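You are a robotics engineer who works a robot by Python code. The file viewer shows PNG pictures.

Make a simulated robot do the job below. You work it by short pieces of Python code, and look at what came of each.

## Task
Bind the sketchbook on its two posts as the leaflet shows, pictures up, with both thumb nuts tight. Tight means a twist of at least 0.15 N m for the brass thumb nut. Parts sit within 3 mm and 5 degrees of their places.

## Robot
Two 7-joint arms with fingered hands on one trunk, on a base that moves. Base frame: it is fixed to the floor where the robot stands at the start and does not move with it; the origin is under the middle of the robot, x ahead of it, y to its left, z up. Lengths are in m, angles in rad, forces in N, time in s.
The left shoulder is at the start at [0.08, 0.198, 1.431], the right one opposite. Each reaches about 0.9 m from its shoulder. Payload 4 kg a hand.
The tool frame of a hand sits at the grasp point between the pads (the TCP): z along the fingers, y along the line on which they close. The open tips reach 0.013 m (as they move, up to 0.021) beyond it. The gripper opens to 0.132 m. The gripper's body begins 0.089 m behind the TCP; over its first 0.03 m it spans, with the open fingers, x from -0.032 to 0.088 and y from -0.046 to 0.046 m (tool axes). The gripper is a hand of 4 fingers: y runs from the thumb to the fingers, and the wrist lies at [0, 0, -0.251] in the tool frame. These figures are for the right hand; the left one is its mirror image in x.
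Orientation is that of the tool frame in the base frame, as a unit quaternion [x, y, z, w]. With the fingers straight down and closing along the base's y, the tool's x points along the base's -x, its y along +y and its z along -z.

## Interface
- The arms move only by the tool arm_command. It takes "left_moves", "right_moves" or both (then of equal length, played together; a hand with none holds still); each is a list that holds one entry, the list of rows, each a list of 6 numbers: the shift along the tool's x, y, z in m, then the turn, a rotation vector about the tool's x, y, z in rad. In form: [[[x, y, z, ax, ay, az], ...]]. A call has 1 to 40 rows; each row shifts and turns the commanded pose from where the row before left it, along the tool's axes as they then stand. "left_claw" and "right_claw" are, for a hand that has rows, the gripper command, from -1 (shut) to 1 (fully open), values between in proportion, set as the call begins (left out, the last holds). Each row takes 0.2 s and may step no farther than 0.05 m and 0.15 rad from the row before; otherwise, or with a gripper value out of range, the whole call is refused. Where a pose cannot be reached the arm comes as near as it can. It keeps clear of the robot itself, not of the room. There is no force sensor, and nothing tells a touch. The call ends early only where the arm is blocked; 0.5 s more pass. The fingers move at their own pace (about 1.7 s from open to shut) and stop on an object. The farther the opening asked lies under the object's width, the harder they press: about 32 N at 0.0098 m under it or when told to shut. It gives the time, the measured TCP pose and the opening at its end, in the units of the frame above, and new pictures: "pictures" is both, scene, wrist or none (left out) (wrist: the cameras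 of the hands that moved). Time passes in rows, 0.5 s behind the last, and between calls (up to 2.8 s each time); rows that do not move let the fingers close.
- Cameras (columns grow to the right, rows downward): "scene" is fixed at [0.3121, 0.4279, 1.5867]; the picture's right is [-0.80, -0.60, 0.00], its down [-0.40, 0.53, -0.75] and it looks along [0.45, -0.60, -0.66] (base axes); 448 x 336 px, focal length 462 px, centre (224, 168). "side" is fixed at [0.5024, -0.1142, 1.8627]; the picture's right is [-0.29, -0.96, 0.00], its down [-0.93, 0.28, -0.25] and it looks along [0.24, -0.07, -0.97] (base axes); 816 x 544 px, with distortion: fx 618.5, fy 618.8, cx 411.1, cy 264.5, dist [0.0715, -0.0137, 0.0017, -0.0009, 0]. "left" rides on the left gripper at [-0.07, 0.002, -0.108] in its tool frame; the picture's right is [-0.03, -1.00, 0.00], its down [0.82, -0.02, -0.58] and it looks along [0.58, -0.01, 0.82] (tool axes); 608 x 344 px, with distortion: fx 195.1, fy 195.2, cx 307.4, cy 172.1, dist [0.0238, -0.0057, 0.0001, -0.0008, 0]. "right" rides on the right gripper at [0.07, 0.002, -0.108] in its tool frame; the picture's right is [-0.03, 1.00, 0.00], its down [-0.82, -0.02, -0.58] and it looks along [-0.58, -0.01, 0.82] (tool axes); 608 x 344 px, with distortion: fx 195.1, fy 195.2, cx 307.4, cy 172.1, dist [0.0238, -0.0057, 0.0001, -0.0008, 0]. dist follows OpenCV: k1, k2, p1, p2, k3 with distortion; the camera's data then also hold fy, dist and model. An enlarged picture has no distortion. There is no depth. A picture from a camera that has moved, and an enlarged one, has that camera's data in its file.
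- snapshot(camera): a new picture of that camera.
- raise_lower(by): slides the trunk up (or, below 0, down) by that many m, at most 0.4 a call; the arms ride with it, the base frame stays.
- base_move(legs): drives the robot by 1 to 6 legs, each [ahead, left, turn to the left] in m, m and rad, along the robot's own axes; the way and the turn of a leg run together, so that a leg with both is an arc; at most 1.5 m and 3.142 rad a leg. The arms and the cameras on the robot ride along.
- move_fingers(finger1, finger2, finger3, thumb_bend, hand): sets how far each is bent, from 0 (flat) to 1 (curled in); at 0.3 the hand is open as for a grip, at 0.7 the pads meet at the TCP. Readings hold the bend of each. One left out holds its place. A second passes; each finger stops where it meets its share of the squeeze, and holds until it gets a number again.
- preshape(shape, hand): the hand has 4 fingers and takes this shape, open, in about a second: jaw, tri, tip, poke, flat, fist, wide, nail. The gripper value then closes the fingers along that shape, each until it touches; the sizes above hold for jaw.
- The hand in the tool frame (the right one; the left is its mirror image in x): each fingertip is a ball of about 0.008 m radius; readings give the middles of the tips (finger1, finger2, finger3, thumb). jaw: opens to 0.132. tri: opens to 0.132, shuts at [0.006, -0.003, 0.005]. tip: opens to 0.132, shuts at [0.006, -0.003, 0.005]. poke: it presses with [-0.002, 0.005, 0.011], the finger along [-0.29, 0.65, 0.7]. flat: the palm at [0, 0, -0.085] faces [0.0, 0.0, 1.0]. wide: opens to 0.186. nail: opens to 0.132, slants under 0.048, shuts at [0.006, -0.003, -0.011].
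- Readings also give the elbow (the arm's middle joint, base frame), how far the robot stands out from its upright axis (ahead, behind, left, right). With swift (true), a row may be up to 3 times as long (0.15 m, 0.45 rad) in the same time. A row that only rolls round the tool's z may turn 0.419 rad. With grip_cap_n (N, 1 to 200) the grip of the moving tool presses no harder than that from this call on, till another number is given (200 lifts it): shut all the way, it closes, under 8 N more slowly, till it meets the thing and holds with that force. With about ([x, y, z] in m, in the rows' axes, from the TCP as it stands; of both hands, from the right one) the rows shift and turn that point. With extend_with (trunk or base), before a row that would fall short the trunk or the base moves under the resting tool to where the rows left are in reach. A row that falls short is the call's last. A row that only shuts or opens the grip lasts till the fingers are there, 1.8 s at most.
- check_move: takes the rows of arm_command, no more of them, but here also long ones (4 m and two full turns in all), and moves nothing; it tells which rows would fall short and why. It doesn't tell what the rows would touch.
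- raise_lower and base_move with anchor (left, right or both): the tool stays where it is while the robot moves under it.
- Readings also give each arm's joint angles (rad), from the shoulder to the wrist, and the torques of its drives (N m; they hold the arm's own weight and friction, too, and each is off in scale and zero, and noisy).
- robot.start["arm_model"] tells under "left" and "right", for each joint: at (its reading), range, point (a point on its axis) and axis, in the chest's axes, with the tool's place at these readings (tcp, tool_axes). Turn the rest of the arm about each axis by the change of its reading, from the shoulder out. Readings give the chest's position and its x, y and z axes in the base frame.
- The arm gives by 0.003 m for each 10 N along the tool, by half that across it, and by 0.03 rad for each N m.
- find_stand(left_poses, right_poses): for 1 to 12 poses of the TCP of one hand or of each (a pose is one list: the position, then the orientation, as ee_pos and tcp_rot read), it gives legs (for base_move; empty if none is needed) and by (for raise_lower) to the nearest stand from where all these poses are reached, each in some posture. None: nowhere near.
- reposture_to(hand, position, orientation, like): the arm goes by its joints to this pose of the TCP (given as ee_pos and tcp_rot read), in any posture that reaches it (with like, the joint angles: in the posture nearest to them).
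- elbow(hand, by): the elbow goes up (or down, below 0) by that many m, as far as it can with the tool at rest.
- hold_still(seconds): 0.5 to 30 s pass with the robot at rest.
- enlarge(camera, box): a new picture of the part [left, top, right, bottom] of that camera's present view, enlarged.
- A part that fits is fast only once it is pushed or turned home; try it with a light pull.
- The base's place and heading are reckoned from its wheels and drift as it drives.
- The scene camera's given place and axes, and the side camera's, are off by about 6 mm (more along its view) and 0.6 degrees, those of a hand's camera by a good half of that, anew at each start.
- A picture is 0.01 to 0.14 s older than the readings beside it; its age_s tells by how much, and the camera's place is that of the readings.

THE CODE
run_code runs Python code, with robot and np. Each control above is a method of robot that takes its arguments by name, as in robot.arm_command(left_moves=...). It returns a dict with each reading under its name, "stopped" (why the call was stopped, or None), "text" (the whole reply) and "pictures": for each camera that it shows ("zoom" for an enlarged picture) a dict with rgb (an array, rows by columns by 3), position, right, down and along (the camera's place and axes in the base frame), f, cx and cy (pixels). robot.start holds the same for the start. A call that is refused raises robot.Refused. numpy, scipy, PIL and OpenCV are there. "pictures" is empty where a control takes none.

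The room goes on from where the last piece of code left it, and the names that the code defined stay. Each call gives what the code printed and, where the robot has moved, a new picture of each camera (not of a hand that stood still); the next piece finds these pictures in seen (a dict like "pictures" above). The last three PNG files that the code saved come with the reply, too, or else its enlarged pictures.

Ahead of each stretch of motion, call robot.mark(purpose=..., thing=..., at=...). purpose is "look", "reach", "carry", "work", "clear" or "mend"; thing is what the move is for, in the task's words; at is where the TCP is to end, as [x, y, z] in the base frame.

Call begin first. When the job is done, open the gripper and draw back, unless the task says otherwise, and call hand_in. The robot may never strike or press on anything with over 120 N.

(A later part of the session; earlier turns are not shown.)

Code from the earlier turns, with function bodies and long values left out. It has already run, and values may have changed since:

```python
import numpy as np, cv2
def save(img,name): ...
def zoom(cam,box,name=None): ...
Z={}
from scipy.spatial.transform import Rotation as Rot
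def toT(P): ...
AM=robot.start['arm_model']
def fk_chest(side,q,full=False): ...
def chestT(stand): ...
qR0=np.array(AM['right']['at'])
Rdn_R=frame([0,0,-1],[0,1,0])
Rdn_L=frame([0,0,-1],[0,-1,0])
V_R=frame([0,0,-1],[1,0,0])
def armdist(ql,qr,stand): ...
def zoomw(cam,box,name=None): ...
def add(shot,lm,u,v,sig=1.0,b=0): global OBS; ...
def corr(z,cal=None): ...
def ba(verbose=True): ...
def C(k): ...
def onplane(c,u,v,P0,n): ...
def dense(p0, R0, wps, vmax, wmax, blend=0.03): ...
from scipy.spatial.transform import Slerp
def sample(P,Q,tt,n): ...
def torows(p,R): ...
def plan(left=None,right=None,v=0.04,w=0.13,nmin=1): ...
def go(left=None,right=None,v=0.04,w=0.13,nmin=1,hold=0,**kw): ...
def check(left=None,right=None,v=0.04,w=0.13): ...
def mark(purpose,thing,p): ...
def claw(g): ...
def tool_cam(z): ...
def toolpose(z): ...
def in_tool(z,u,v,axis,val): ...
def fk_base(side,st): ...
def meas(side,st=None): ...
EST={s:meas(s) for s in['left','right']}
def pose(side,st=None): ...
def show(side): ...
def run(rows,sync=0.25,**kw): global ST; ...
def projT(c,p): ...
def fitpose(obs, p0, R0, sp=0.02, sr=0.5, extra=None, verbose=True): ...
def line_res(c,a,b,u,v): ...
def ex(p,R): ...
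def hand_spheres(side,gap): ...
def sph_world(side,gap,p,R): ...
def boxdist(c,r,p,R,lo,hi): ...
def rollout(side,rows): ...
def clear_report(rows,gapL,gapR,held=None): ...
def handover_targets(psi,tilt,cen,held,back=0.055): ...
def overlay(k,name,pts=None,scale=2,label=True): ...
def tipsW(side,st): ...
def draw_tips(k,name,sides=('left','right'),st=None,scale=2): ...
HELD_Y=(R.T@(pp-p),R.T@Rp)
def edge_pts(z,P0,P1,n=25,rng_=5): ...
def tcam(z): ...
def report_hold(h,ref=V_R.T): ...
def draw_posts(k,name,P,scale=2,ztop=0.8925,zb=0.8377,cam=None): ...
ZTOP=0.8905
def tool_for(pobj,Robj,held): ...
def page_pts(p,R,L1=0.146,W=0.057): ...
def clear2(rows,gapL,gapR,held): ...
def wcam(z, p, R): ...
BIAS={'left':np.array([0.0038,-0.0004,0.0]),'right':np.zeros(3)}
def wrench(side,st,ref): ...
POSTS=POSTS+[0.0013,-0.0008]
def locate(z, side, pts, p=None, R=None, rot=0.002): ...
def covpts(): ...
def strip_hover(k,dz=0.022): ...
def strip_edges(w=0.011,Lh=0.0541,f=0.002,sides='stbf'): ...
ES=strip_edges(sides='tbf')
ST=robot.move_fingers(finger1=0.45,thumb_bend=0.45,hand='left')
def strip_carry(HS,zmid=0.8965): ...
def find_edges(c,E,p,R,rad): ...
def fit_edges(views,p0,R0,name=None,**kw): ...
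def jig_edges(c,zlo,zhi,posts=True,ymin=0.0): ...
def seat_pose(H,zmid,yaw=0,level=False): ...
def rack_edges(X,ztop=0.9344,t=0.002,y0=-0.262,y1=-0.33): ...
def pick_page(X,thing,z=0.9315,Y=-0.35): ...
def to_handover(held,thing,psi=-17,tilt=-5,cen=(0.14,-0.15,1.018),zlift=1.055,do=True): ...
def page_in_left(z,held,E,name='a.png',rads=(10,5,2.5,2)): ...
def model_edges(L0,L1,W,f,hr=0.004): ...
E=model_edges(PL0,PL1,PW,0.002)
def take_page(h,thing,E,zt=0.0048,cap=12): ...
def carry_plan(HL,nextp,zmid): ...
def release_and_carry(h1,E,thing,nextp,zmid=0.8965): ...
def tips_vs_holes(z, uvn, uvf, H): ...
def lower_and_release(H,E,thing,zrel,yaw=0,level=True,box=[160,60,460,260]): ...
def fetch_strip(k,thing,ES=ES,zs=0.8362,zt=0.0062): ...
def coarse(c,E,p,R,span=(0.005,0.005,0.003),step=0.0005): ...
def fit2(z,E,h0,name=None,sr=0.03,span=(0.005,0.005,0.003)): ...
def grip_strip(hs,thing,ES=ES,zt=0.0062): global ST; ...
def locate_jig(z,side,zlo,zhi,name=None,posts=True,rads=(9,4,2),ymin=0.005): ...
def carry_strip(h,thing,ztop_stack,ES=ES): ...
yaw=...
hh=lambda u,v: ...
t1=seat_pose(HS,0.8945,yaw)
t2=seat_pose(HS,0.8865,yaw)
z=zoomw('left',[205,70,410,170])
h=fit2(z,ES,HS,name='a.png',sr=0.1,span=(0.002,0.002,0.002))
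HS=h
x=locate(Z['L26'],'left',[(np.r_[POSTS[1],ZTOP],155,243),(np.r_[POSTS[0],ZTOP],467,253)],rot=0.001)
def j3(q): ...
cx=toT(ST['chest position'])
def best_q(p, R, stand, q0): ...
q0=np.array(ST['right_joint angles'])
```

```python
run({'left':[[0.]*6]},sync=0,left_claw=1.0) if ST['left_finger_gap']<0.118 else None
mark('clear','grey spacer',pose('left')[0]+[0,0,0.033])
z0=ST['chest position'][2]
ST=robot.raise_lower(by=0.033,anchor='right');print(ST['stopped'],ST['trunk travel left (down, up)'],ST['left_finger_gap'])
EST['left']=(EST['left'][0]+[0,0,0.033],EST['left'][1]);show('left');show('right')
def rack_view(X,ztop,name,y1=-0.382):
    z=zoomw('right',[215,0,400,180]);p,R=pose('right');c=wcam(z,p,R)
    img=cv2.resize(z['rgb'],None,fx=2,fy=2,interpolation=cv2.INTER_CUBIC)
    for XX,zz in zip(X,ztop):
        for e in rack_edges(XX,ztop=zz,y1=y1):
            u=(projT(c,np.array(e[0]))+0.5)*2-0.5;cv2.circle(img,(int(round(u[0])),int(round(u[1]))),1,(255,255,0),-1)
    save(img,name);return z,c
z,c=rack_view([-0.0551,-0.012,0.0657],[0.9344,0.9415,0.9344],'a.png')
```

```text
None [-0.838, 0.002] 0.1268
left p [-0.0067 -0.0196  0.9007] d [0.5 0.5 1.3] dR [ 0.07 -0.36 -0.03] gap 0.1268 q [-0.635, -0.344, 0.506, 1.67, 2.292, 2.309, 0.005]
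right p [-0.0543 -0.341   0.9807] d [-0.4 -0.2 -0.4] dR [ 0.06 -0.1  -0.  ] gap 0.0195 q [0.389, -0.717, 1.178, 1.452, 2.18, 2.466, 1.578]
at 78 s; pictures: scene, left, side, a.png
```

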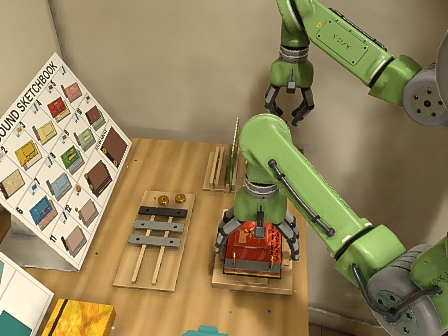

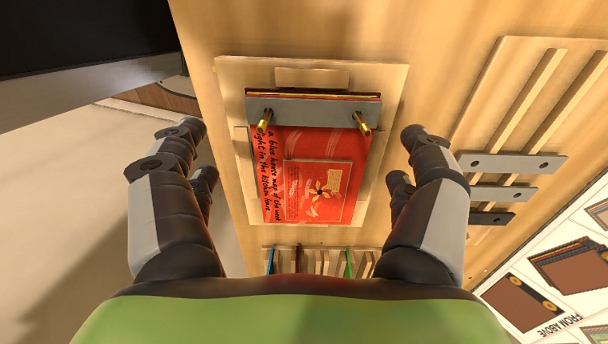

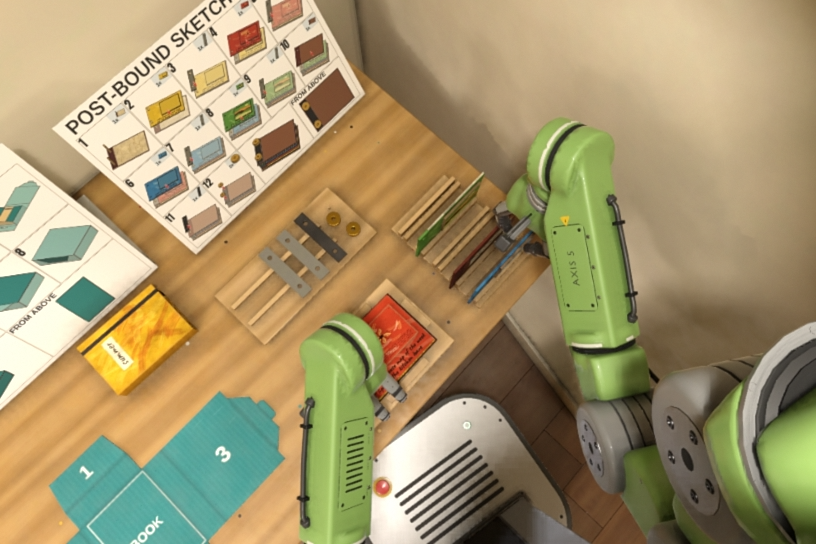

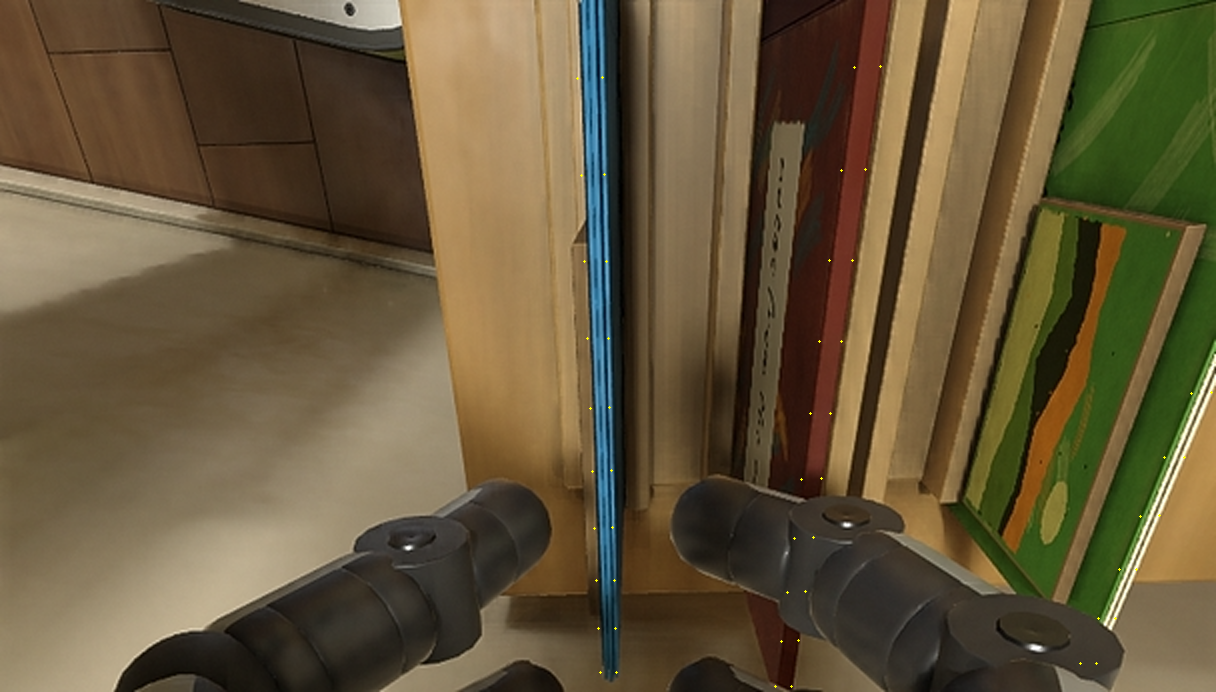

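```python
mark('reach','blue page',[-0.0545,-0.343,0.9315])
ST=robot.elbow(hand='right',by=-0.035);print(ST['stopped'],ST['right_elbow']);show('right')
def pick_page(X,thing,z=0.9315,Y=-0.35):
    p,R=pose('left')
    mark('reach',thing,[X,Y,z])
    go(right=[([X,Y,z],Rdn_R)],left=[([p[0],p[1]-0.004,0.925],Rdn_L)],v=0.02,right_claw=claw(0.014),left_claw=1.0,sync=0.15)
    run({'right':[[0.]*6]},right_claw=-1,grip_cap_n=200,sync=0.15)
    print(ST['right_fingertips'])
    return zoomw('right',[200,20,410,220],'a.png')
Z['R27']=pick_page(-0.0545,'blue page',Y=-0.343)
```

```text
None [0.4194, -0.3373, 1.1638]
right p [-0.0542 -0.3411  0.9811] d [-0.3 -0.4  0. ] dR [ 0.06 -0.1  -0.  ] gap 0.0195 q [0.389, -0.717, 1.178, 1.452, 2.18, 2.466, 1.578]
left p [-0.0052 -0.0246  0.9254] d [ 2.  -0.5  0.4] dR [ 0.07 -0.36  0.21] gap 0.1305 q [-0.642, -0.36, 0.585, 1.672, 2.208, 2.429, -0.073]
right p [-0.0543 -0.3443  0.9321] d [ 0.2 -1.3  0.6] dR [-0.04 -0.16 -0.05] gap 0.0122 q [0.405, -0.634, 0.981, 1.468, 2.316, 2.279, 1.693]
right p [-0.0556 -0.3441  0.9319] d [-1.1 -0.9  0.3] dR [-0.21  0.17 -0.04] gap 0.0009 q [0.401, -0.635, 0.984, 1.466, 2.307, 2.285, 1.695]
[[0.0181, 0.0075, 0.0047], [-0.0181, 0.0079, 0.0046], [-0.0183, -0.0058, 0.0038], [0.0185, -0.0029, 0.0029]]
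at 82 s; pictures: scene, right, left, side, a.png
```

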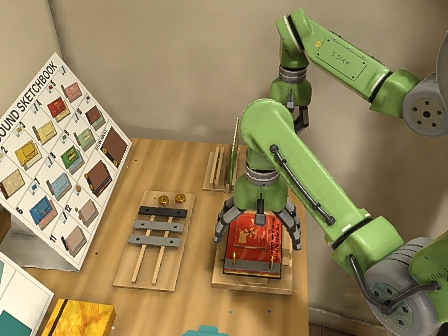

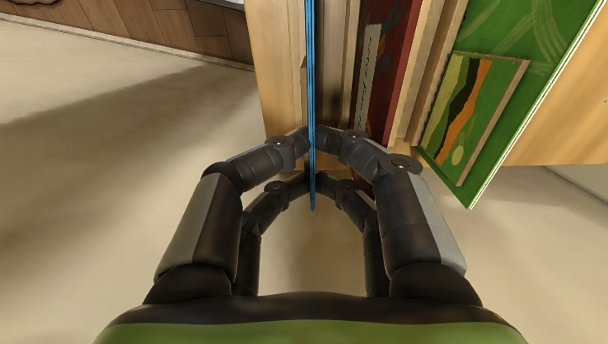

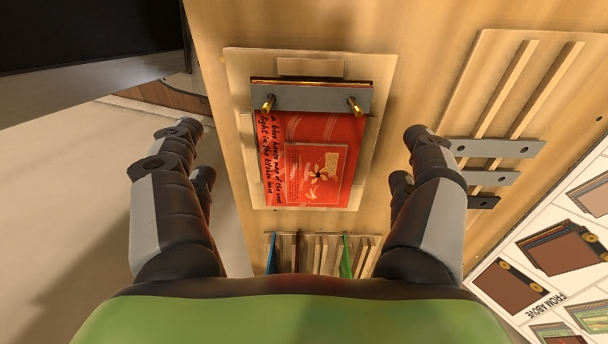

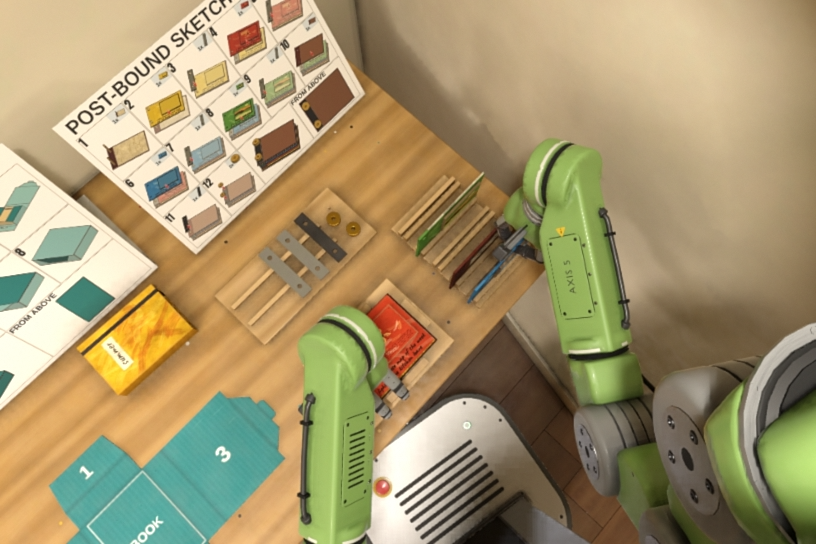

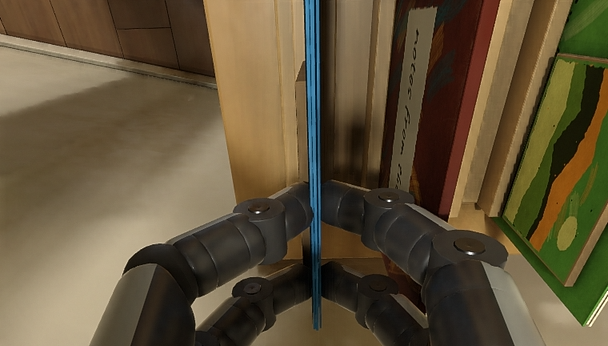

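```python
zoomw('right',[275,115,345,215],'a.png')
Z['S27']=zoom('side',[450,205,560,310],'b.png');Z['S27']['cam']='side'
a=Z['R3']['rgb'][160:346,230:400];b=Z['R27']['rgb'][160:346,230:400];c_=Z['R19']['rgb'][160:346,230:400]
save(cv2.resize(np.hstack([a,c_,b]),None,fx=2.4,fy=2.4,interpolation=cv2.INTER_CUBIC),'c.png')
print(wrench('right',ST,Z['L26']['st']))
```

```text
[-5.7499  0.1543  4.7184]
at 82 s; pictures: a.png, b.png, c.png
```

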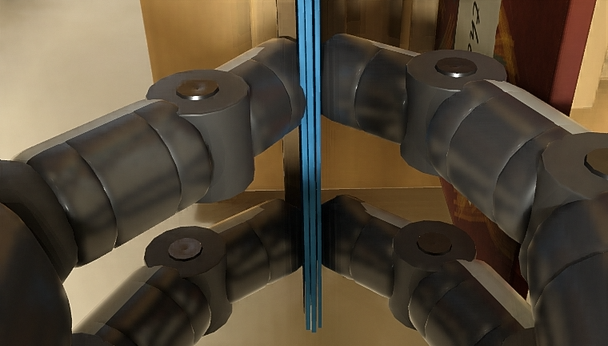

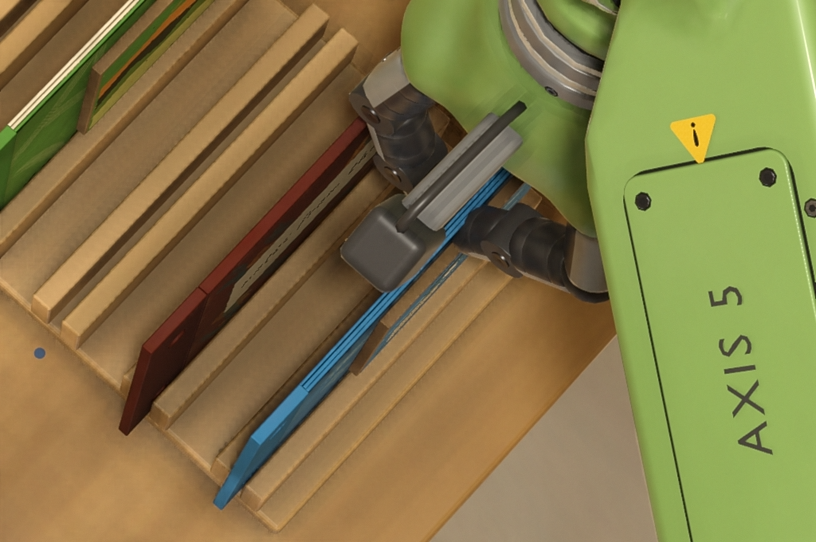

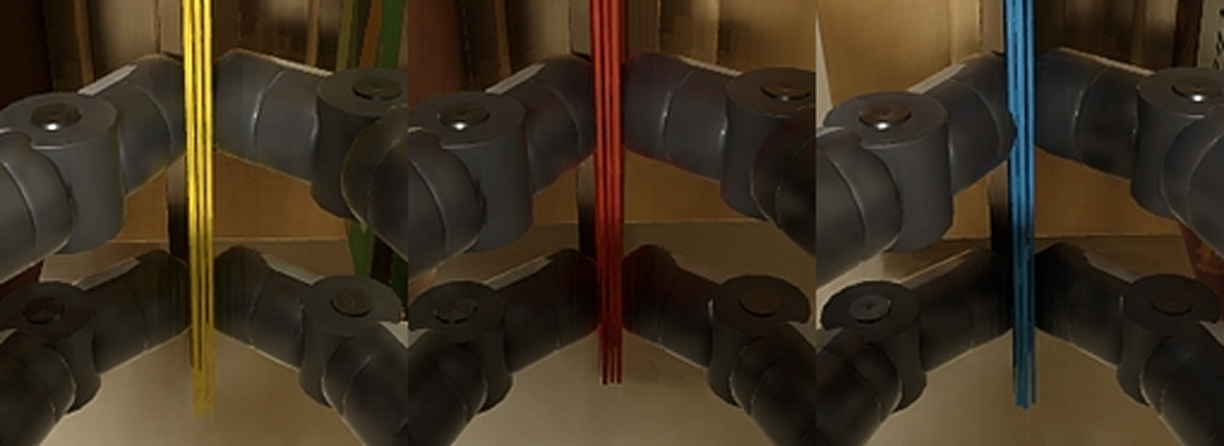

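```python
def sim_minnorm(side,rows):
    q=np.array(ST[side+'_joint angles']);cp=np.array(ST['chest position']);cR=np.array(ST['chest axes']).T;rg=np.array(AM[side]['range']);out=[]
    P,R=fk_chest(side,q)
    for x in rows:
        P=P+R@x[:3];R=R@Rot.from_rotvec(x[3:]).as_matrix()
        for k in range(25):
            p,r,pts,axs=fk_chest(side,q,True);e=np.r_[P-p,0.3*Rot.from_matrix(R@r.T).as_rotvec()];J=np.vstack([np.cross(axs,p-pts).T,0.3*axs.T])
            dq=np.linalg.lstsq(J,e,rcond=1e-4)[0];lock=((q+dq)>rg[:,1]+0.015)|((q+dq)<rg[:,0])
            if lock.any(): J=J*(~lock);dq=np.linalg.lstsq(J,e,rcond=1e-4)[0]
            q=q+0.7*dq
        out.append(np.r_[q,np.linalg.norm(e)])
    return np.array(out)
def handover_rows(held,rw_first,psi=-17,tilt=-5,cen=(0.14,-0.15,1.018),lmid=0.25,ldelay=0.0):
    tr,tl=handover_targets(psi,tilt,cen,held,back=0.062);pl,Rl=pose('left')
    Rm=Rot.from_rotvec(lmid*Rot.from_matrix(tl[1]@Rl.T).as_rotvec()).as_matrix()@Rl
    lw=[(pl+[0,0,0.02],Rl,0.02/max(ldelay,0.5)),([pl[0]+0.0,pl[1]-0.0,0.975],Rm),tl]
    rows=plan(left=lw,right=rw_first+[tr]);clear_report(rows,0.132,0.004,held);clear2(rows,0.132,0.004,None)
    r=robot.check_move(left_moves=[rows['left']],right_moves=[rows['right']]);print(len(rows['left']),r['text'][:100])
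    return rows,tr,'every row is in reach' in r['text']
p,R=pose('right')
rw=[(p+[0,0.003,0.018],Rdn_R,0.018),([p[0],-0.262,1.052],Rdn_R,0.035),([0.10,-0.262,1.064],Rdn_R,0.04)]
rows,tr,ok=handover_rows(HELD_Y,rw,ldelay=5)
Q=sim_minnorm('right',rows['right'])
for q in Q: print(q.round(2),j3(q[:7]).round(3))
ro=rollout('right',rows['right'])
print('page-cover',np.round([boxdist(page_pts(pr+Rr@HELD_Y[0],Rr@HELD_Y[1],0.1425,0.054),np.full(63,0.002),np.zeros(3),np.eye(3),(-0.014,-0.386,0.8),(0.068,-0.226,0.942)) for pr,Rr in ro],3))
```

```text
hand-hand 0.031  left-page 0.027  left-rack 0.089  left lowest 0.911 right-wall 0.038
hand-hand 0.031 left-rack 0.089 right-rack -0.009 right-wall 0.038
 posts [0.042 0.045 0.048 0.052 0.056 0.06  0.064 0.068 0.072 0.075 0.077 0.078 0.077 0.076] 0.031210751568339364
20 right hand would fall short: row 7, 8 (row 7: the arm would meet the robot's body; short by 0.021 m 
[ 0.4  -0.64  1.    1.47  2.3   2.3   1.69  0.  ] [-0.014 -0.158 -0.134]
[ 0.4  -0.66  1.03  1.47  2.27  2.34  1.67  0.  ] [-0.016 -0.157 -0.133]
[ 0.37 -0.69  1.08  1.49  2.23  2.39  1.65  0.  ] [-0.022 -0.158 -0.129]
[ 0.33 -0.74  1.14  1.52  2.19  2.46  1.64  0.  ] [-0.029 -0.16  -0.123]
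[ 0.29 -0.79  1.2   1.53  2.13  2.52  1.63  0.  ] [-0.036 -0.162 -0.118]
[ 0.25 -0.85  1.27  1.55  2.08  2.59  1.62  0.  ] [-0.043 -0.166 -0.111]
[ 0.21 -0.9   1.35  1.55  2.03  2.65  1.61  0.  ] [-0.051 -0.17  -0.104]
[ 0.16 -0.96  1.43  1.55  1.98  2.71  1.6   0.  ] [-0.057 -0.174 -0.096]
[ 0.13 -0.95  1.49  1.5   1.94  2.75  1.61  0.  ] [-0.057 -0.18  -0.097]
[ 0.1  -0.86  1.5   1.39  1.93  2.76  1.62  0.  ] [-0.048 -0.185 -0.11 ]
[ 0.07 -0.75  1.5   1.29  1.93  2.77  1.64  0.  ] [-0.036 -0.188 -0.123]
[ 0.05 -0.64  1.48  1.2   1.92  2.77  1.66  0.  ] [-0.021 -0.192 -0.135]
[ 0.04 -0.52  1.44  1.11  1.93  2.77  1.68  0.  ] [-0.005 -0.194 -0.145]
[ 0.02 -0.4   1.4   1.04  1.93  2.76  1.7   0.  ] [ 0.013 -0.196 -0.154]
[ 0.01 -0.28  1.34  0.97  1.94  2.75  1.73  0.  ] [ 0.032 -0.197 -0.161]
[-0.04 -0.23  1.35  0.88  1.89  2.82  1.78  0.  ] [ 0.04  -0.198 -0.163]
[-0.08 -0.17  1.36  0.79  1.84  2.87  1.83  0.  ] [ 0.05  -0.199 -0.165]
[-0.11 -0.12  1.38  0.67  1.85  2.87  1.93  0.  ] [ 0.059 -0.199 -0.166]
[-0.14 -0.05  1.38  0.56  1.87  2.88  2.03  0.  ] [ 0.069 -0.198 -0.167]
[-0.15 -0.03  1.38  0.53  1.87  2.88  2.06  0.  ] [ 0.074 -0.198 -0.168]
page-cover [0.01  0.01  0.01  0.01  0.01  0.01  0.01  0.01  0.01  0.011 0.011 0.011 0.011 0.011 0.011 0.011 0.011 0.008 0.009 0.01  0.01  0.011 0.012 0.013 0.014 0.015
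 0.019 0.028 0.038 0.049 0.06  0.059 0.058 0.058 0.057 0.057 0.056 0.056 0.055 0.055 0.055]
at 82 s; pictures: scene, side
```

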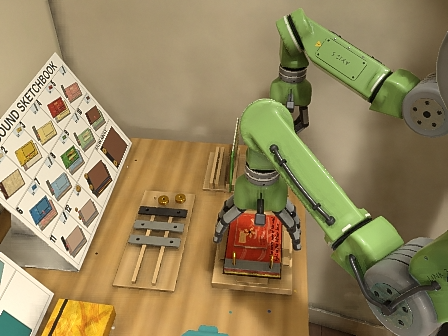

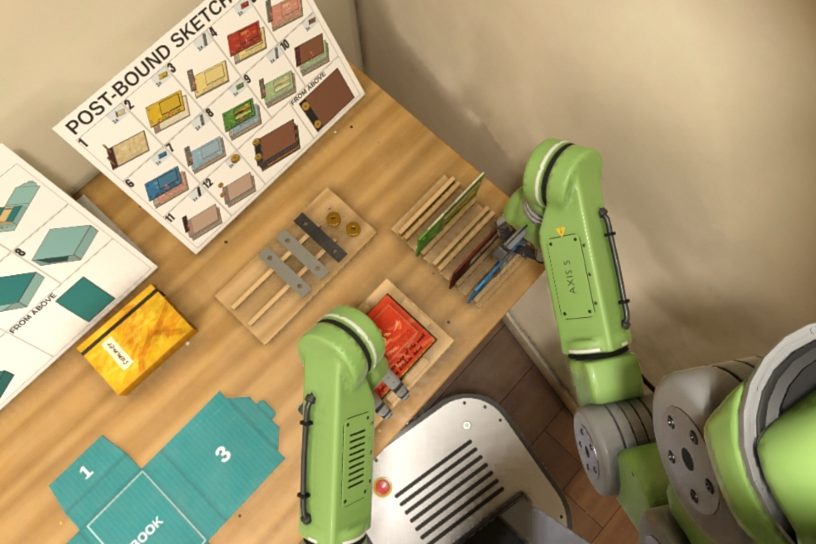

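```python
def handover_rows(held,rw_first,psi=-17,tilt=-5,cen=(0.14,-0.15,1.018),lmid=0.25,ldelay=0.0,side=0.0):
    tr,tl=handover_targets(psi,tilt,cen,held,back=0.062);pl,Rl=pose('left')
    Rm=Rot.from_rotvec(lmid*Rot.from_matrix(tl[1]@Rl.T).as_rotvec()).as_matrix()@Rl
    a=pl+[0,side,0.02]
    lw=[(a,Rl,np.linalg.norm(a-pl)/max(ldelay,0.5)),([pl[0]+0.0,pl[1]+side,0.975],Rm),tl]
    rows=plan(left=lw,right=rw_first+[tr]);clear_report(rows,0.132,0.004,held)
    r=robot.check_move(left_moves=[rows['left']],right_moves=[rows['right']]);print(len(rows['left']),r['text'][:130])
    return rows,tr,'every row is in reach' in r['text']
for Yl in(-0.24,-0.225):
    rw=[(p+[0,0.005,0.018],Rdn_R,0.018),([p[0],-0.29,0.985],Rdn_R,0.035),([p[0]+0.003,Yl,1.053],Rdn_R,0.035),([0.11,Yl-0.01,1.064],Rdn_R,0.045)]
    rows,tr,ok=handover_rows(HELD_Y,rw,ldelay=6,side=0.025)
    Q=sim_minnorm('right',rows['right']);print([j3(q[:7])[:2].round(3).tolist() for q in Q[2:11]])
    ro=rollout('right',rows['right'])
    print('page-cover',min([boxdist(page_pts(pr+Rr@HELD_Y[0],Rr@HELD_Y[1],0.1425,0.054),np.full(63,0.002),np.zeros(3),np.eye(3),(-0.014,-0.386,0.8),(0.068,-0.226,0.942)) for pr,Rr in ro]),
      'page-stack',min([boxdist(page_pts(pr+Rr@HELD_Y[0],Rr@HELD_Y[1],0.1425,0.054),np.full(63,0.002),np.zeros(3),np.eye(3),(-0.078,-0.167,0.8),(0.078,0.03,0.86)) for pr,Rr in ro]))
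```

```text
hand-hand 0.031  left-page 0.033  left-rack 0.089  left lowest 0.911 right-wall 0.038
21 right hand would fall short: row 7, 8, 9, 10 (row 7: the arm would meet the robot's body; short by 0.011 m and 0.0 rad; another po
[[-0.022, -0.159], [-0.029, -0.162], [-0.036, -0.166], [-0.042, -0.17], [-0.048, -0.175], [-0.054, -0.18], [-0.06, -0.185], [-0.06, -0.191], [-0.049, -0.193]]
page-cover 0.006558452108174477 page-stack 0.022774136661387896
hand-hand 0.031  left-page 0.028  left-rack 0.089  left lowest 0.911 right-wall 0.038
21 right hand would fall short: row 7, 8, 9, 10 (row 7: the arm would meet the robot's body; short by 0.009 m and 0.0 rad; another po
[[-0.022, -0.159], [-0.03, -0.162], [-0.037, -0.167], [-0.043, -0.172], [-0.049, -0.177], [-0.055, -0.183], [-0.06, -0.191], [-0.063, -0.198], [-0.053, -0.2]]
page-cover 0.008567676569971776 page-stack 0.022775098179420347
at 82 s; pictures: scene, side
```

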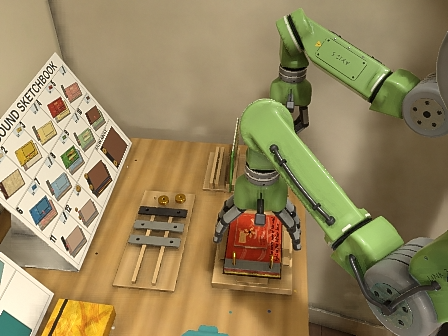

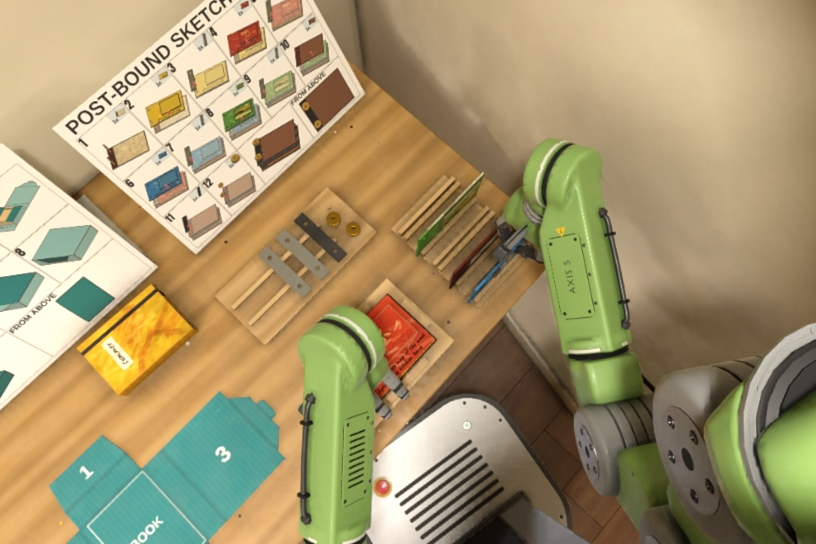

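```python
def Rtilt(t,psi=0): return Rot.from_euler('z',psi,degrees=True).as_matrix()@Rot.from_euler('y',t,degrees=True).as_matrix()@Rdn_R
def evalpath(rw):
    rows=plan(right=rw);Q=sim_minnorm('right',rows['right']);ro=rollout('right',rows['right'])
    pc=min([boxdist(page_pts(pr+Rr@HELD_Y[0],Rr@HELD_Y[1],0.1425,0.054),np.full(63,0.002),np.zeros(3),np.eye(3),(-0.014,-0.386,0.8),(0.068,-0.226,0.942)) for pr,Rr in ro[3:]])
    r=robot.check_move(right_moves=[rows['right']])
    print('minx %.3f maxq3 %.2f err %.4f page-cover %.3f'%(min(j3(q[:7])[0] for q in Q),Q[:,2].max(),Q[:,7].max(),pc),r['text'][:110].replace('\n',' '))
tr,tl=handover_targets(-17,-5,(0.14,-0.15,1.018),HELD_Y,back=0.062)
for t,Xl,Yl in[(6,-0.045,-0.30),(10,-0.037,-0.30),(10,-0.037,-0.33),(13,-0.031,-0.30),(8,-0.04,-0.28)]:
    rw=[(p+[0,0.003,0.018],Rdn_R,0.018),([0.5*(Xl+p[0])+0.003,-0.33,0.985],Rtilt(t*0.7),0.03),([Xl,Yl,1.056],Rtilt(t),0.03),([0.10,Yl+0.03,1.066],Rtilt(t),0.045),tr]
    print(t,Xl,Yl,end=' ');evalpath(rw)
```

```text
6 -0.045 -0.3 minx -0.049 maxq3 1.64 err 0.0000 page-cover 0.009 right hand would fall short: row 5, 6 (row 5: the arm would meet the robot's body; short by 0.007 m and 0.0 ra
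10 -0.037 -0.3 minx -0.039 maxq3 1.64 err 0.0048 page-cover 0.006 right hand would fall short: row 5, 6 (row 5: the arm would meet the robot's body; short by 0.008 m and 0.0 ra
10 -0.037 -0.33 minx -0.030 maxq3 1.66 err 0.0000 page-cover 0.007 right hand would fall short: row 6 (row 6: joint 3, 6 at its end (1 is at the shoulder); short by 0.009 m and 
13 -0.031 -0.3 minx -0.032 maxq3 1.61 err 0.0307 page-cover 0.005 right hand would fall short: row 5, 6 (row 5: the arm would meet the robot's body; short by 0.007 m and 0.0 ra
8 -0.04 -0.28 minx -0.049 maxq3 1.67 err 0.0003 page-cover 0.005 right hand would fall short: row 5, 6 (row 5: the arm would meet the robot's body; short by 0.025 m and 0.017
at 82 s; pictures: scene, side
```

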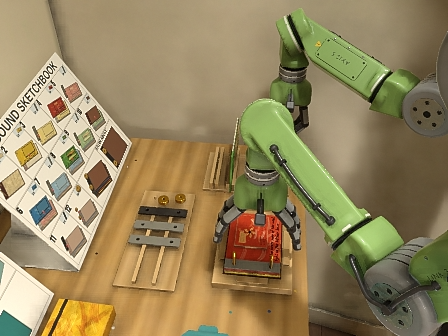

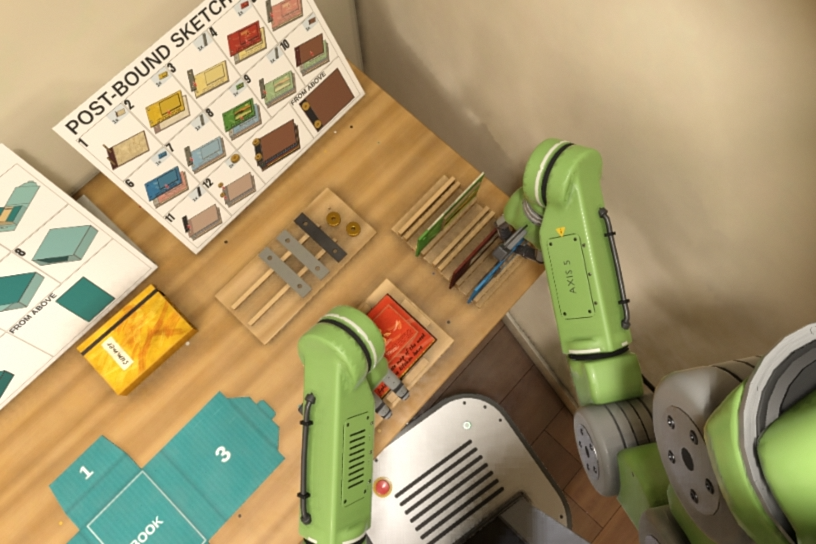

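```python
def evalpath(rw,pr_=True):
    rows=plan(right=rw,v=0.03);ro=rollout('right',rows['right'])
    pc=min([boxdist(page_pts(pr+Rr@HELD_Y[0],Rr@HELD_Y[1],0.1425,0.054),np.full(63,0.002),np.zeros(3),np.eye(3),(-0.014,-0.386,0.8),(-0.010,-0.226,0.942)) for pr,Rr in ro[3:]])
    r=robot.check_move(right_moves=[rows['right']]);ok='every row is in reach' in r['text']
    Q=sim_minnorm('right',rows['right']) if ok else None
    print('page-cover %.3f'%pc,('OK minx %.3f maxq3 %.2f'%(min(j3(q[:7])[0] for q in Q),Q[:,2].max())) if ok else r['text'][29:130].replace('\n',' '))
    return ok
for t in(4,6,8):
  for Yl in(-0.345,-0.332):
    Xl=-0.0205-0.105*np.sin(np.radians(15.8-t))-0.002
    rw=[(p+[0,0.0,0.018],Rdn_R,0.018),([Xl-0.002,0.5*(Yl+p[1]),0.975],Rtilt(t),0.03),([Xl,Yl,1.053],Rtilt(t),0.03),([0.03,Yl+0.005,1.056],Rtilt(t),0.04),([0.10,Yl+0.04,1.064],Rtilt(t),0.045),tr]
    print(t,round(Xl,3),Yl,end=' ');evalpath(rw)
for t in(10,15):
  for zl in(0.972,0.99):
    Xl=-0.0235-0.105*np.sin(np.radians(15.8-t))-0.002
    rw=[(p+[0,0.0,0.018],Rdn_R,0.018),([Xl-0.003,-0.325,zl],Rtilt(t),0.03),([Xl,-0.18,zl],Rtilt(t),0.03),([0.03,-0.18,zl+0.02],Rtilt(t),0.04),tr]
    print('low',t,round(Xl,3),zl,end=' ');evalpath(rw)
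```

```text
4 -0.044 -0.345 page-cover 0.003 OK minx -0.030 maxq3 1.58
4 -0.044 -0.332 page-cover 0.000 OK minx -0.034 maxq3 1.58
6 -0.04 -0.345 page-cover -0.000 OK minx -0.028 maxq3 1.60
6 -0.04 -0.332 page-cover 0.001 OK minx -0.031 maxq3 1.62
8 -0.037 -0.345 page-cover 0.007 OK minx -0.028 maxq3 1.66
8 -0.037 -0.332 page-cover 0.003 OK minx -0.030 maxq3 1.66
low 10 -0.036 0.972 page-cover 0.001 OK minx -0.031 maxq3 1.40
low 10 -0.036 0.99 page-cover 0.004 OK minx -0.037 maxq3 1.43
low 15 -0.027 0.972 page-cover 0.001 OK minx -0.022 maxq3 1.41
low 15 -0.027 0.99 page-cover 0.003 OK minx -0.030 maxq3 1.49
at 82 s; pictures: scene, side
```

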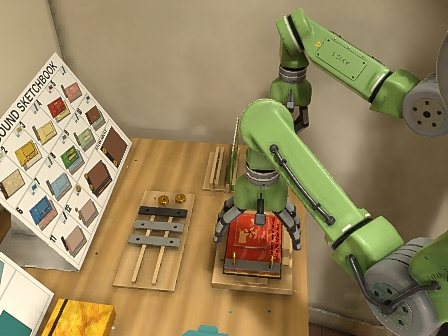

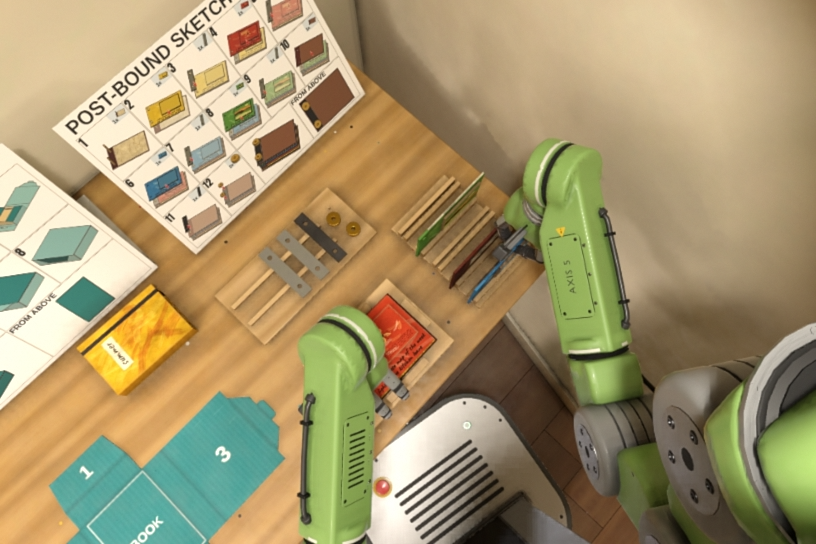

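```python
from scipy.interpolate import PchipInterpolator
def rows_t(side,keys,n):
    p0,R0=pose(side);ks=[(0,p0,R0)]+keys
    if ks[-1][0]<n: ks.append((n,ks[-1][1],ks[-1][2]))
    tt=np.array([k[0] for k in ks],float);P=np.array([k[1] for k in ks],float);t=np.arange(n+1.)
    p=PchipInterpolator(tt,P)(t);R=Slerp(tt,Rot.from_matrix(np.array([k[2] for k in ks])))(t).as_matrix()
    rows=torows(p,R);print(side,'max step',round(max(np.linalg.norm(r[:3]) for r in rows),3),round(max(np.linalg.norm(r[3:]) for r in rows),3));return rows
tr,tl=handover_targets(-17,-5,(0.14,-0.15,1.018),HELD_Y,back=0.062)
pl,Rl=pose('left');Lr=lambda s:Rot.from_rotvec(s*Rot.from_matrix(tl[1]@Rl.T).as_rotvec()).as_matrix()@Rl
n=20
rk=[(1.5,p+[0,0,0.018],Rdn_R),(4,[-0.040,-0.328,0.975],Rtilt(14)),(9,[-0.038,-0.18,0.988],Rtilt(14)),(10.5,[-0.005,-0.168,0.995],Rtilt(14,-3)),(15,tr[0],tr[1])]
lk=[(4,[-0.005,0.065,0.965],Lr(0.1)),(10,[-0.005,0.085,1.0],Lr(0.55)),(14,[0.02,0.02,1.012],Lr(0.85)),(n,tl[0],tl[1])]
rows={'left':rows_t('left',lk,n),'right':rows_t('right',rk,n)}
clear_report(rows,0.132,0.004,HELD_Y);clear2(rows,0.132,0.004,None)
ro=rollout('right',rows['right'])
for nm,lo,hi in[('cover',(-0.014,-0.386,0.8),(-0.010,-0.226,0.942)),('green',(0.058,-0.383,0.8),(0.068,-0.229,0.935)),('stack',(-0.078,-0.167,0.8),(0.078,0.03,0.856)),('posts',(-0.04,-0.004,0.8),(0.04,0.004,0.891))]:
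    print(nm,round(min([boxdist(page_pts(pr+Rr@HELD_Y[0],Rr@HELD_Y[1],0.1425,0.054),np.full(63,0.002),np.zeros(3),np.eye(3),lo,hi) for pr,Rr in ro[3:]]),3))
QR=sim_minnorm('right',rows['right']);QL=sim_minnorm('left',rows['left']);stand=(cx[0],cx[1],-0.216,1.433)
print([j3(q[:7])[:2].round(3).tolist() for q in QR[:12]]);print('arm-arm',[round(armdist(a[:7],b[:7],stand),2) for a,b in zip(QL,QR)]);print(QL.round(2)[::3])
r=robot.check_move(left_moves=[rows['left']],right_moves=[rows['right']]);print(r['text'][:200])
```

```text
left max step 0.032 0.126
right max step 0.045 0.098
hand-hand 0.031  left-page 0.044  left-rack 0.089  left lowest 0.911 right-wall 0.038
hand-hand 0.031 left-rack 0.089 right-rack -0.009 right-wall 0.038
 posts [0.04  0.039 0.039 0.04  0.038 0.038 0.04  0.044 0.047 0.053 0.06  0.066 0.073 0.076] 0.031210751568339364
cover 0.012
green 0.009
stack 0.019
posts 0.048
[[-0.015, -0.157], [-0.016, -0.16], [-0.014, -0.168], [-0.011, -0.175], [-0.018, -0.178], [-0.027, -0.187], [-0.033, -0.199], [-0.036, -0.211], [-0.036, -0.219], [-0.026, -0.22], [-0.01, -0.216], [0.011, -0.21]]
arm-arm [np.float64(0.31), np.float64(0.33), np.float64(0.33), np.float64(0.33), np.float64(0.32), np.float64(0.31), np.float64(0.3), np.float64(0.3), np.float64(0.29), np.float64(0.3), np.float64(0.31), np.float64(0.31), np.float64(0.32), np.float64(0.33), np.float64(0.33), np.float64(0.32), np.float64(0.31), np.float64(0.31), np.float64(0.3), np.float64(0.3)]
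[[-0.6  -0.46  0.62  1.77  2.19  2.42 -0.13  0.  ]
 [-0.49 -0.67  0.63  2.02  2.2   2.32 -0.2   0.  ]
 [-0.73 -0.82  0.37  2.33  2.23  1.76  0.29  0.  ]
 [-1.2  -0.92  0.18  2.35  1.81  1.56  0.93  0.  ]
 [-1.43 -0.75  0.12  2.11  1.34  1.65  1.17  0.  ]
 [-1.29 -0.54  0.08  1.87  1.17  1.46  1.32  0.  ]
 [-1.15 -0.32  0.05  1.64  1.05  1.29  1.46  0.  ]]
every row is in reach
left fingertips at the last pose, as now bent (base frame): [[0.733, -0.066, 0.94], [0.741, -0.101, 0.94], [0.728, -0.104, 1.087], [0.72, -0.069, 1.087]]
right fingertips at the
at 82 s; pictures: scene, side
```

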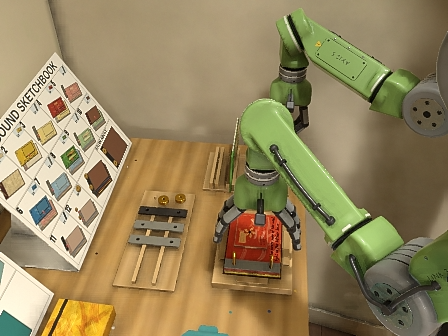

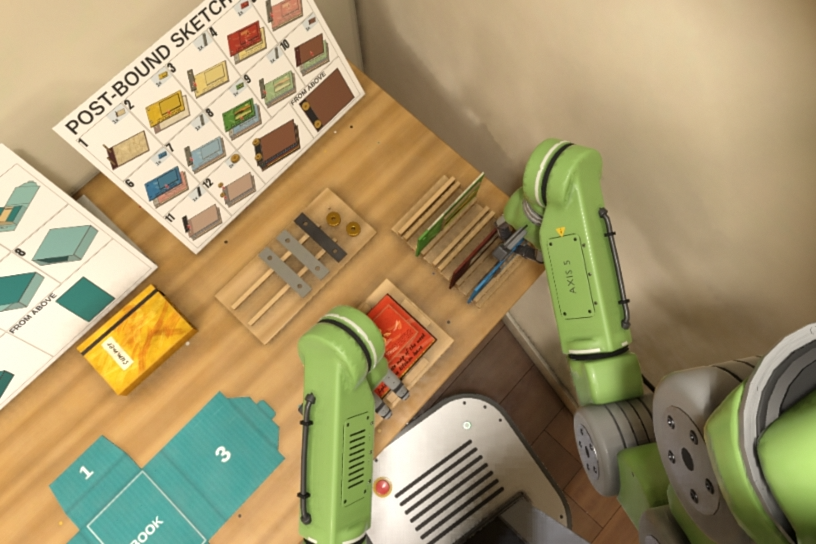

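```python
rk=[(1.5,p+[0,0,0.018],Rdn_R),(4,[-0.040,-0.328,0.975],Rtilt(14)),(9,[-0.038,-0.18,0.988],Rtilt(14)),(10.5,[-0.005,-0.168,0.997],Rtilt(14,-3)),(12.5,[0.06,-0.171,1.035],Rtilt(12,-9)),(15.5,tr[0],tr[1])]
rows={'left':rows_t('left',lk,n),'right':rows_t('right',rk,n)};clear_report(rows,0.132,0.004,HELD_Y)
r=robot.check_move(left_moves=[rows['left']],right_moves=[rows['right']]);print(r['text'][:40])
if 'every row is in reach' in r['text']:
    mark('carry','blue page',tr[0]);run(rows,sync=0.15)
    z=zoomw('left',[232,62,392,220]);p,R=pose('right');pl,Rl=pose('left')
    h=fit2(z,E,(Rl.T@(p+R@HELD_Y[0]-pl),Rl.T@R@HELD_Y[1]),name='a.png',sr=0.1,span=(0.008,0.008,0.006))
    zoomw('right',[200,20,410,220],'b.png')
```

```text
left max step 0.032 0.126
right max step 0.041 0.098
hand-hand 0.031  left-page 0.044  left-rack 0.089  left lowest 0.911 right-wall 0.038
every row is in reach
left fingertips at
left p [ 0.0903 -0.1086  1.0122] d [ 2.  -1.1 -0.4] dR [-0.06  0.01 -0.03] gap 0.1305 q [-1.117, -0.227, 0.04, 1.534, 0.991, 1.269, 1.525]
right p [ 0.1264 -0.1905  1.0689] d [ 1.3 -0.5  1.3] dR [ 0.22 -0.43  0.08] gap 0.0006 q [-0.145, -0.044, 1.417, 0.49, 1.967, 2.784, 2.142]
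edges 124 median px 0.22 inliers 86
origin in tool (mm) [-36.12   1.22  66.46] turn (deg, tool axes) [ 1.37  0.18 -0.47]
at 87 s; pictures: scene, right, left, side, a.png, b.png
```

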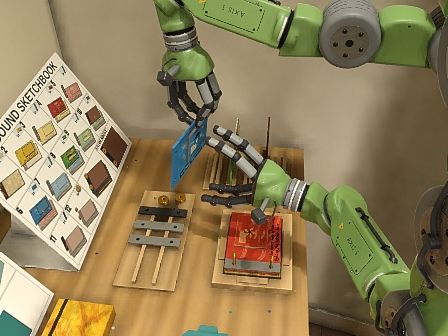

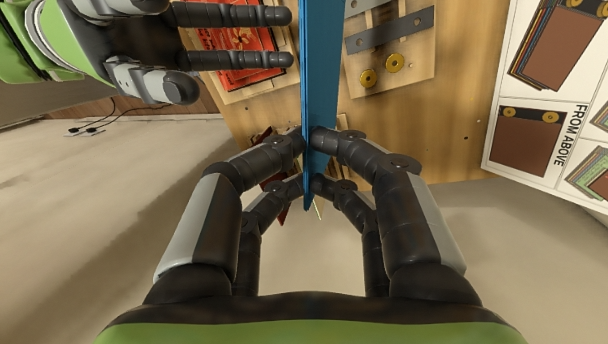

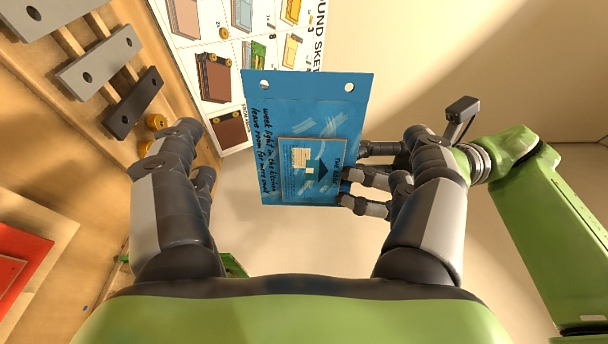

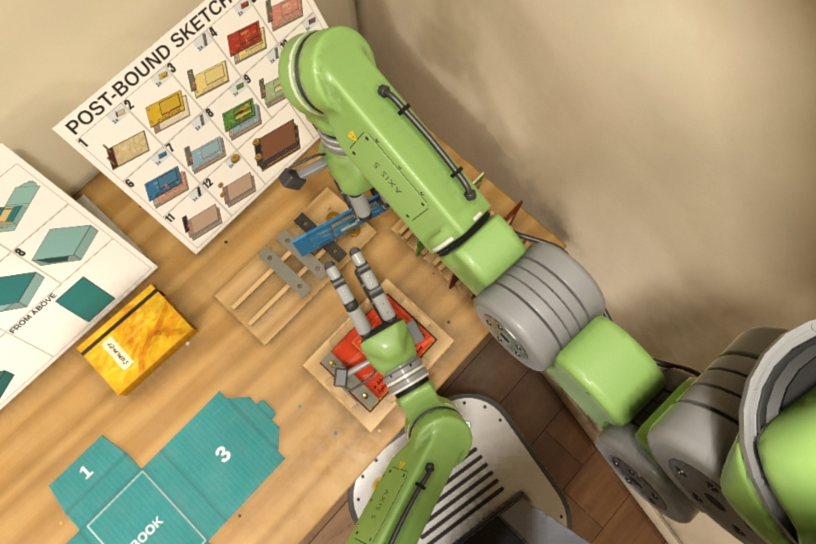

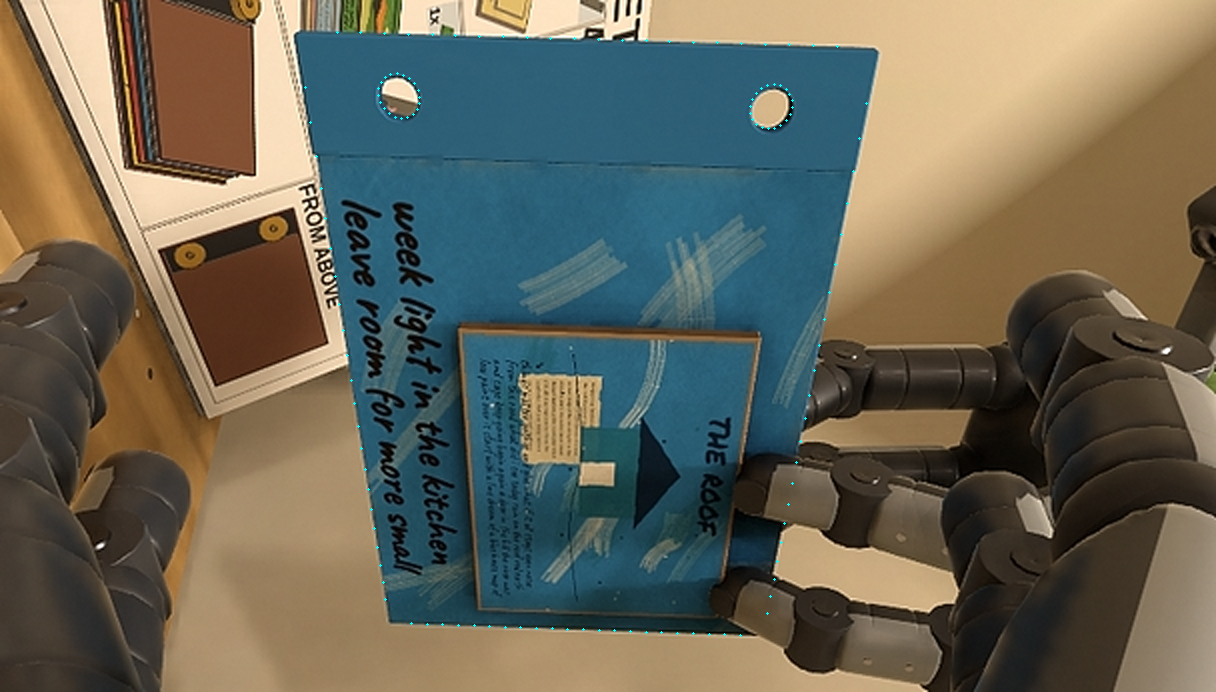

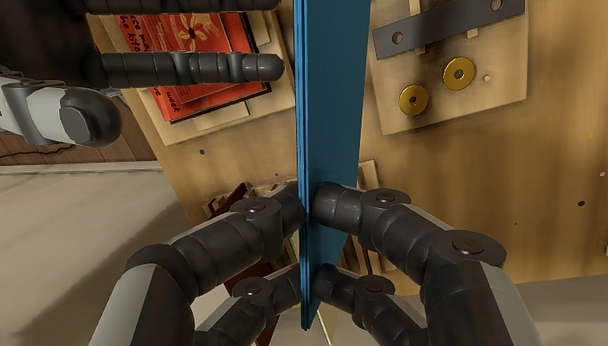

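```python
def take_page(h,thing,E,zt=0.0058,cap=12,open_=0.128):
    pl,Rl=pose('left');po,Ro=pl+Rl@h[0],Rl@h[1]
    tl=(po+Ro@[0.0345,0,zt],Ro@V_R)
    p,R=pose('right');rows=plan(left=[tl],v=0.02);clear_report(rows,0.132,0.004,(R.T@(po-p),R.T@Ro))
    mark('reach',thing,tl[0]);run(rows,sync=0,left_claw=claw(open_))
    z=zoomw('left',[160,60,460,260]);h1=fit2(z,E,(-V_R.T@np.array([0.0345,0,zt]),V_R.T))
    if not(0.0028<h1[0][2]<0.0068) or abs(h1[0][1])>0.004: print('not closing');return h1,False
    run({'left':[[0.]*6]},sync=0,left_claw=-1,grip_cap_n=cap)
    print(ST['left_fingertips'])
    z=zoomw('left',[160,60,460,260]);h1=fit2(z,E,h1,name='a.png')
    return h1,True
h1,ok=take_page(h,'blue page',E)
```

```text
hand-hand 0.014  left-page 0.007  left-rack 0.080  left lowest 0.930 right-wall 0.224
left p [ 0.1481 -0.1219  1.0192] d [1.2 1.9 2.5] dR [-0.06  0.23 -0.11] gap 0.1284 q [-0.923, -0.133, 0.037, 1.452, 0.962, 1.044, 1.676]
edges 119 median px 0.17 inliers 86
origin in tool (mm) [-32.78   1.56   4.89] turn (deg, tool axes) [-0.01 -0.67  0.15]
left p [ 0.1478 -0.1217  1.0191] d [0.9 2.1 2.4] dR [ 0.09  0.29 -0.1 ] gap 0.1069 q [-0.923, -0.134, 0.037, 1.452, 0.963, 1.044, 1.674]
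[[-0.0188, 0.0586, 0.006], [0.0185, 0.0591, 0.0056], [0.0177, -0.0616, 0.0064], [-0.0179, -0.0606, 0.0064]]
edges 115 median px 0.19 inliers 81
origin in tool (mm) [-32.78   0.79   5.03] turn (deg, tool axes) [-0.27 -0.7   0.29]
at 90 s; pictures: scene, left, side, a.png
```

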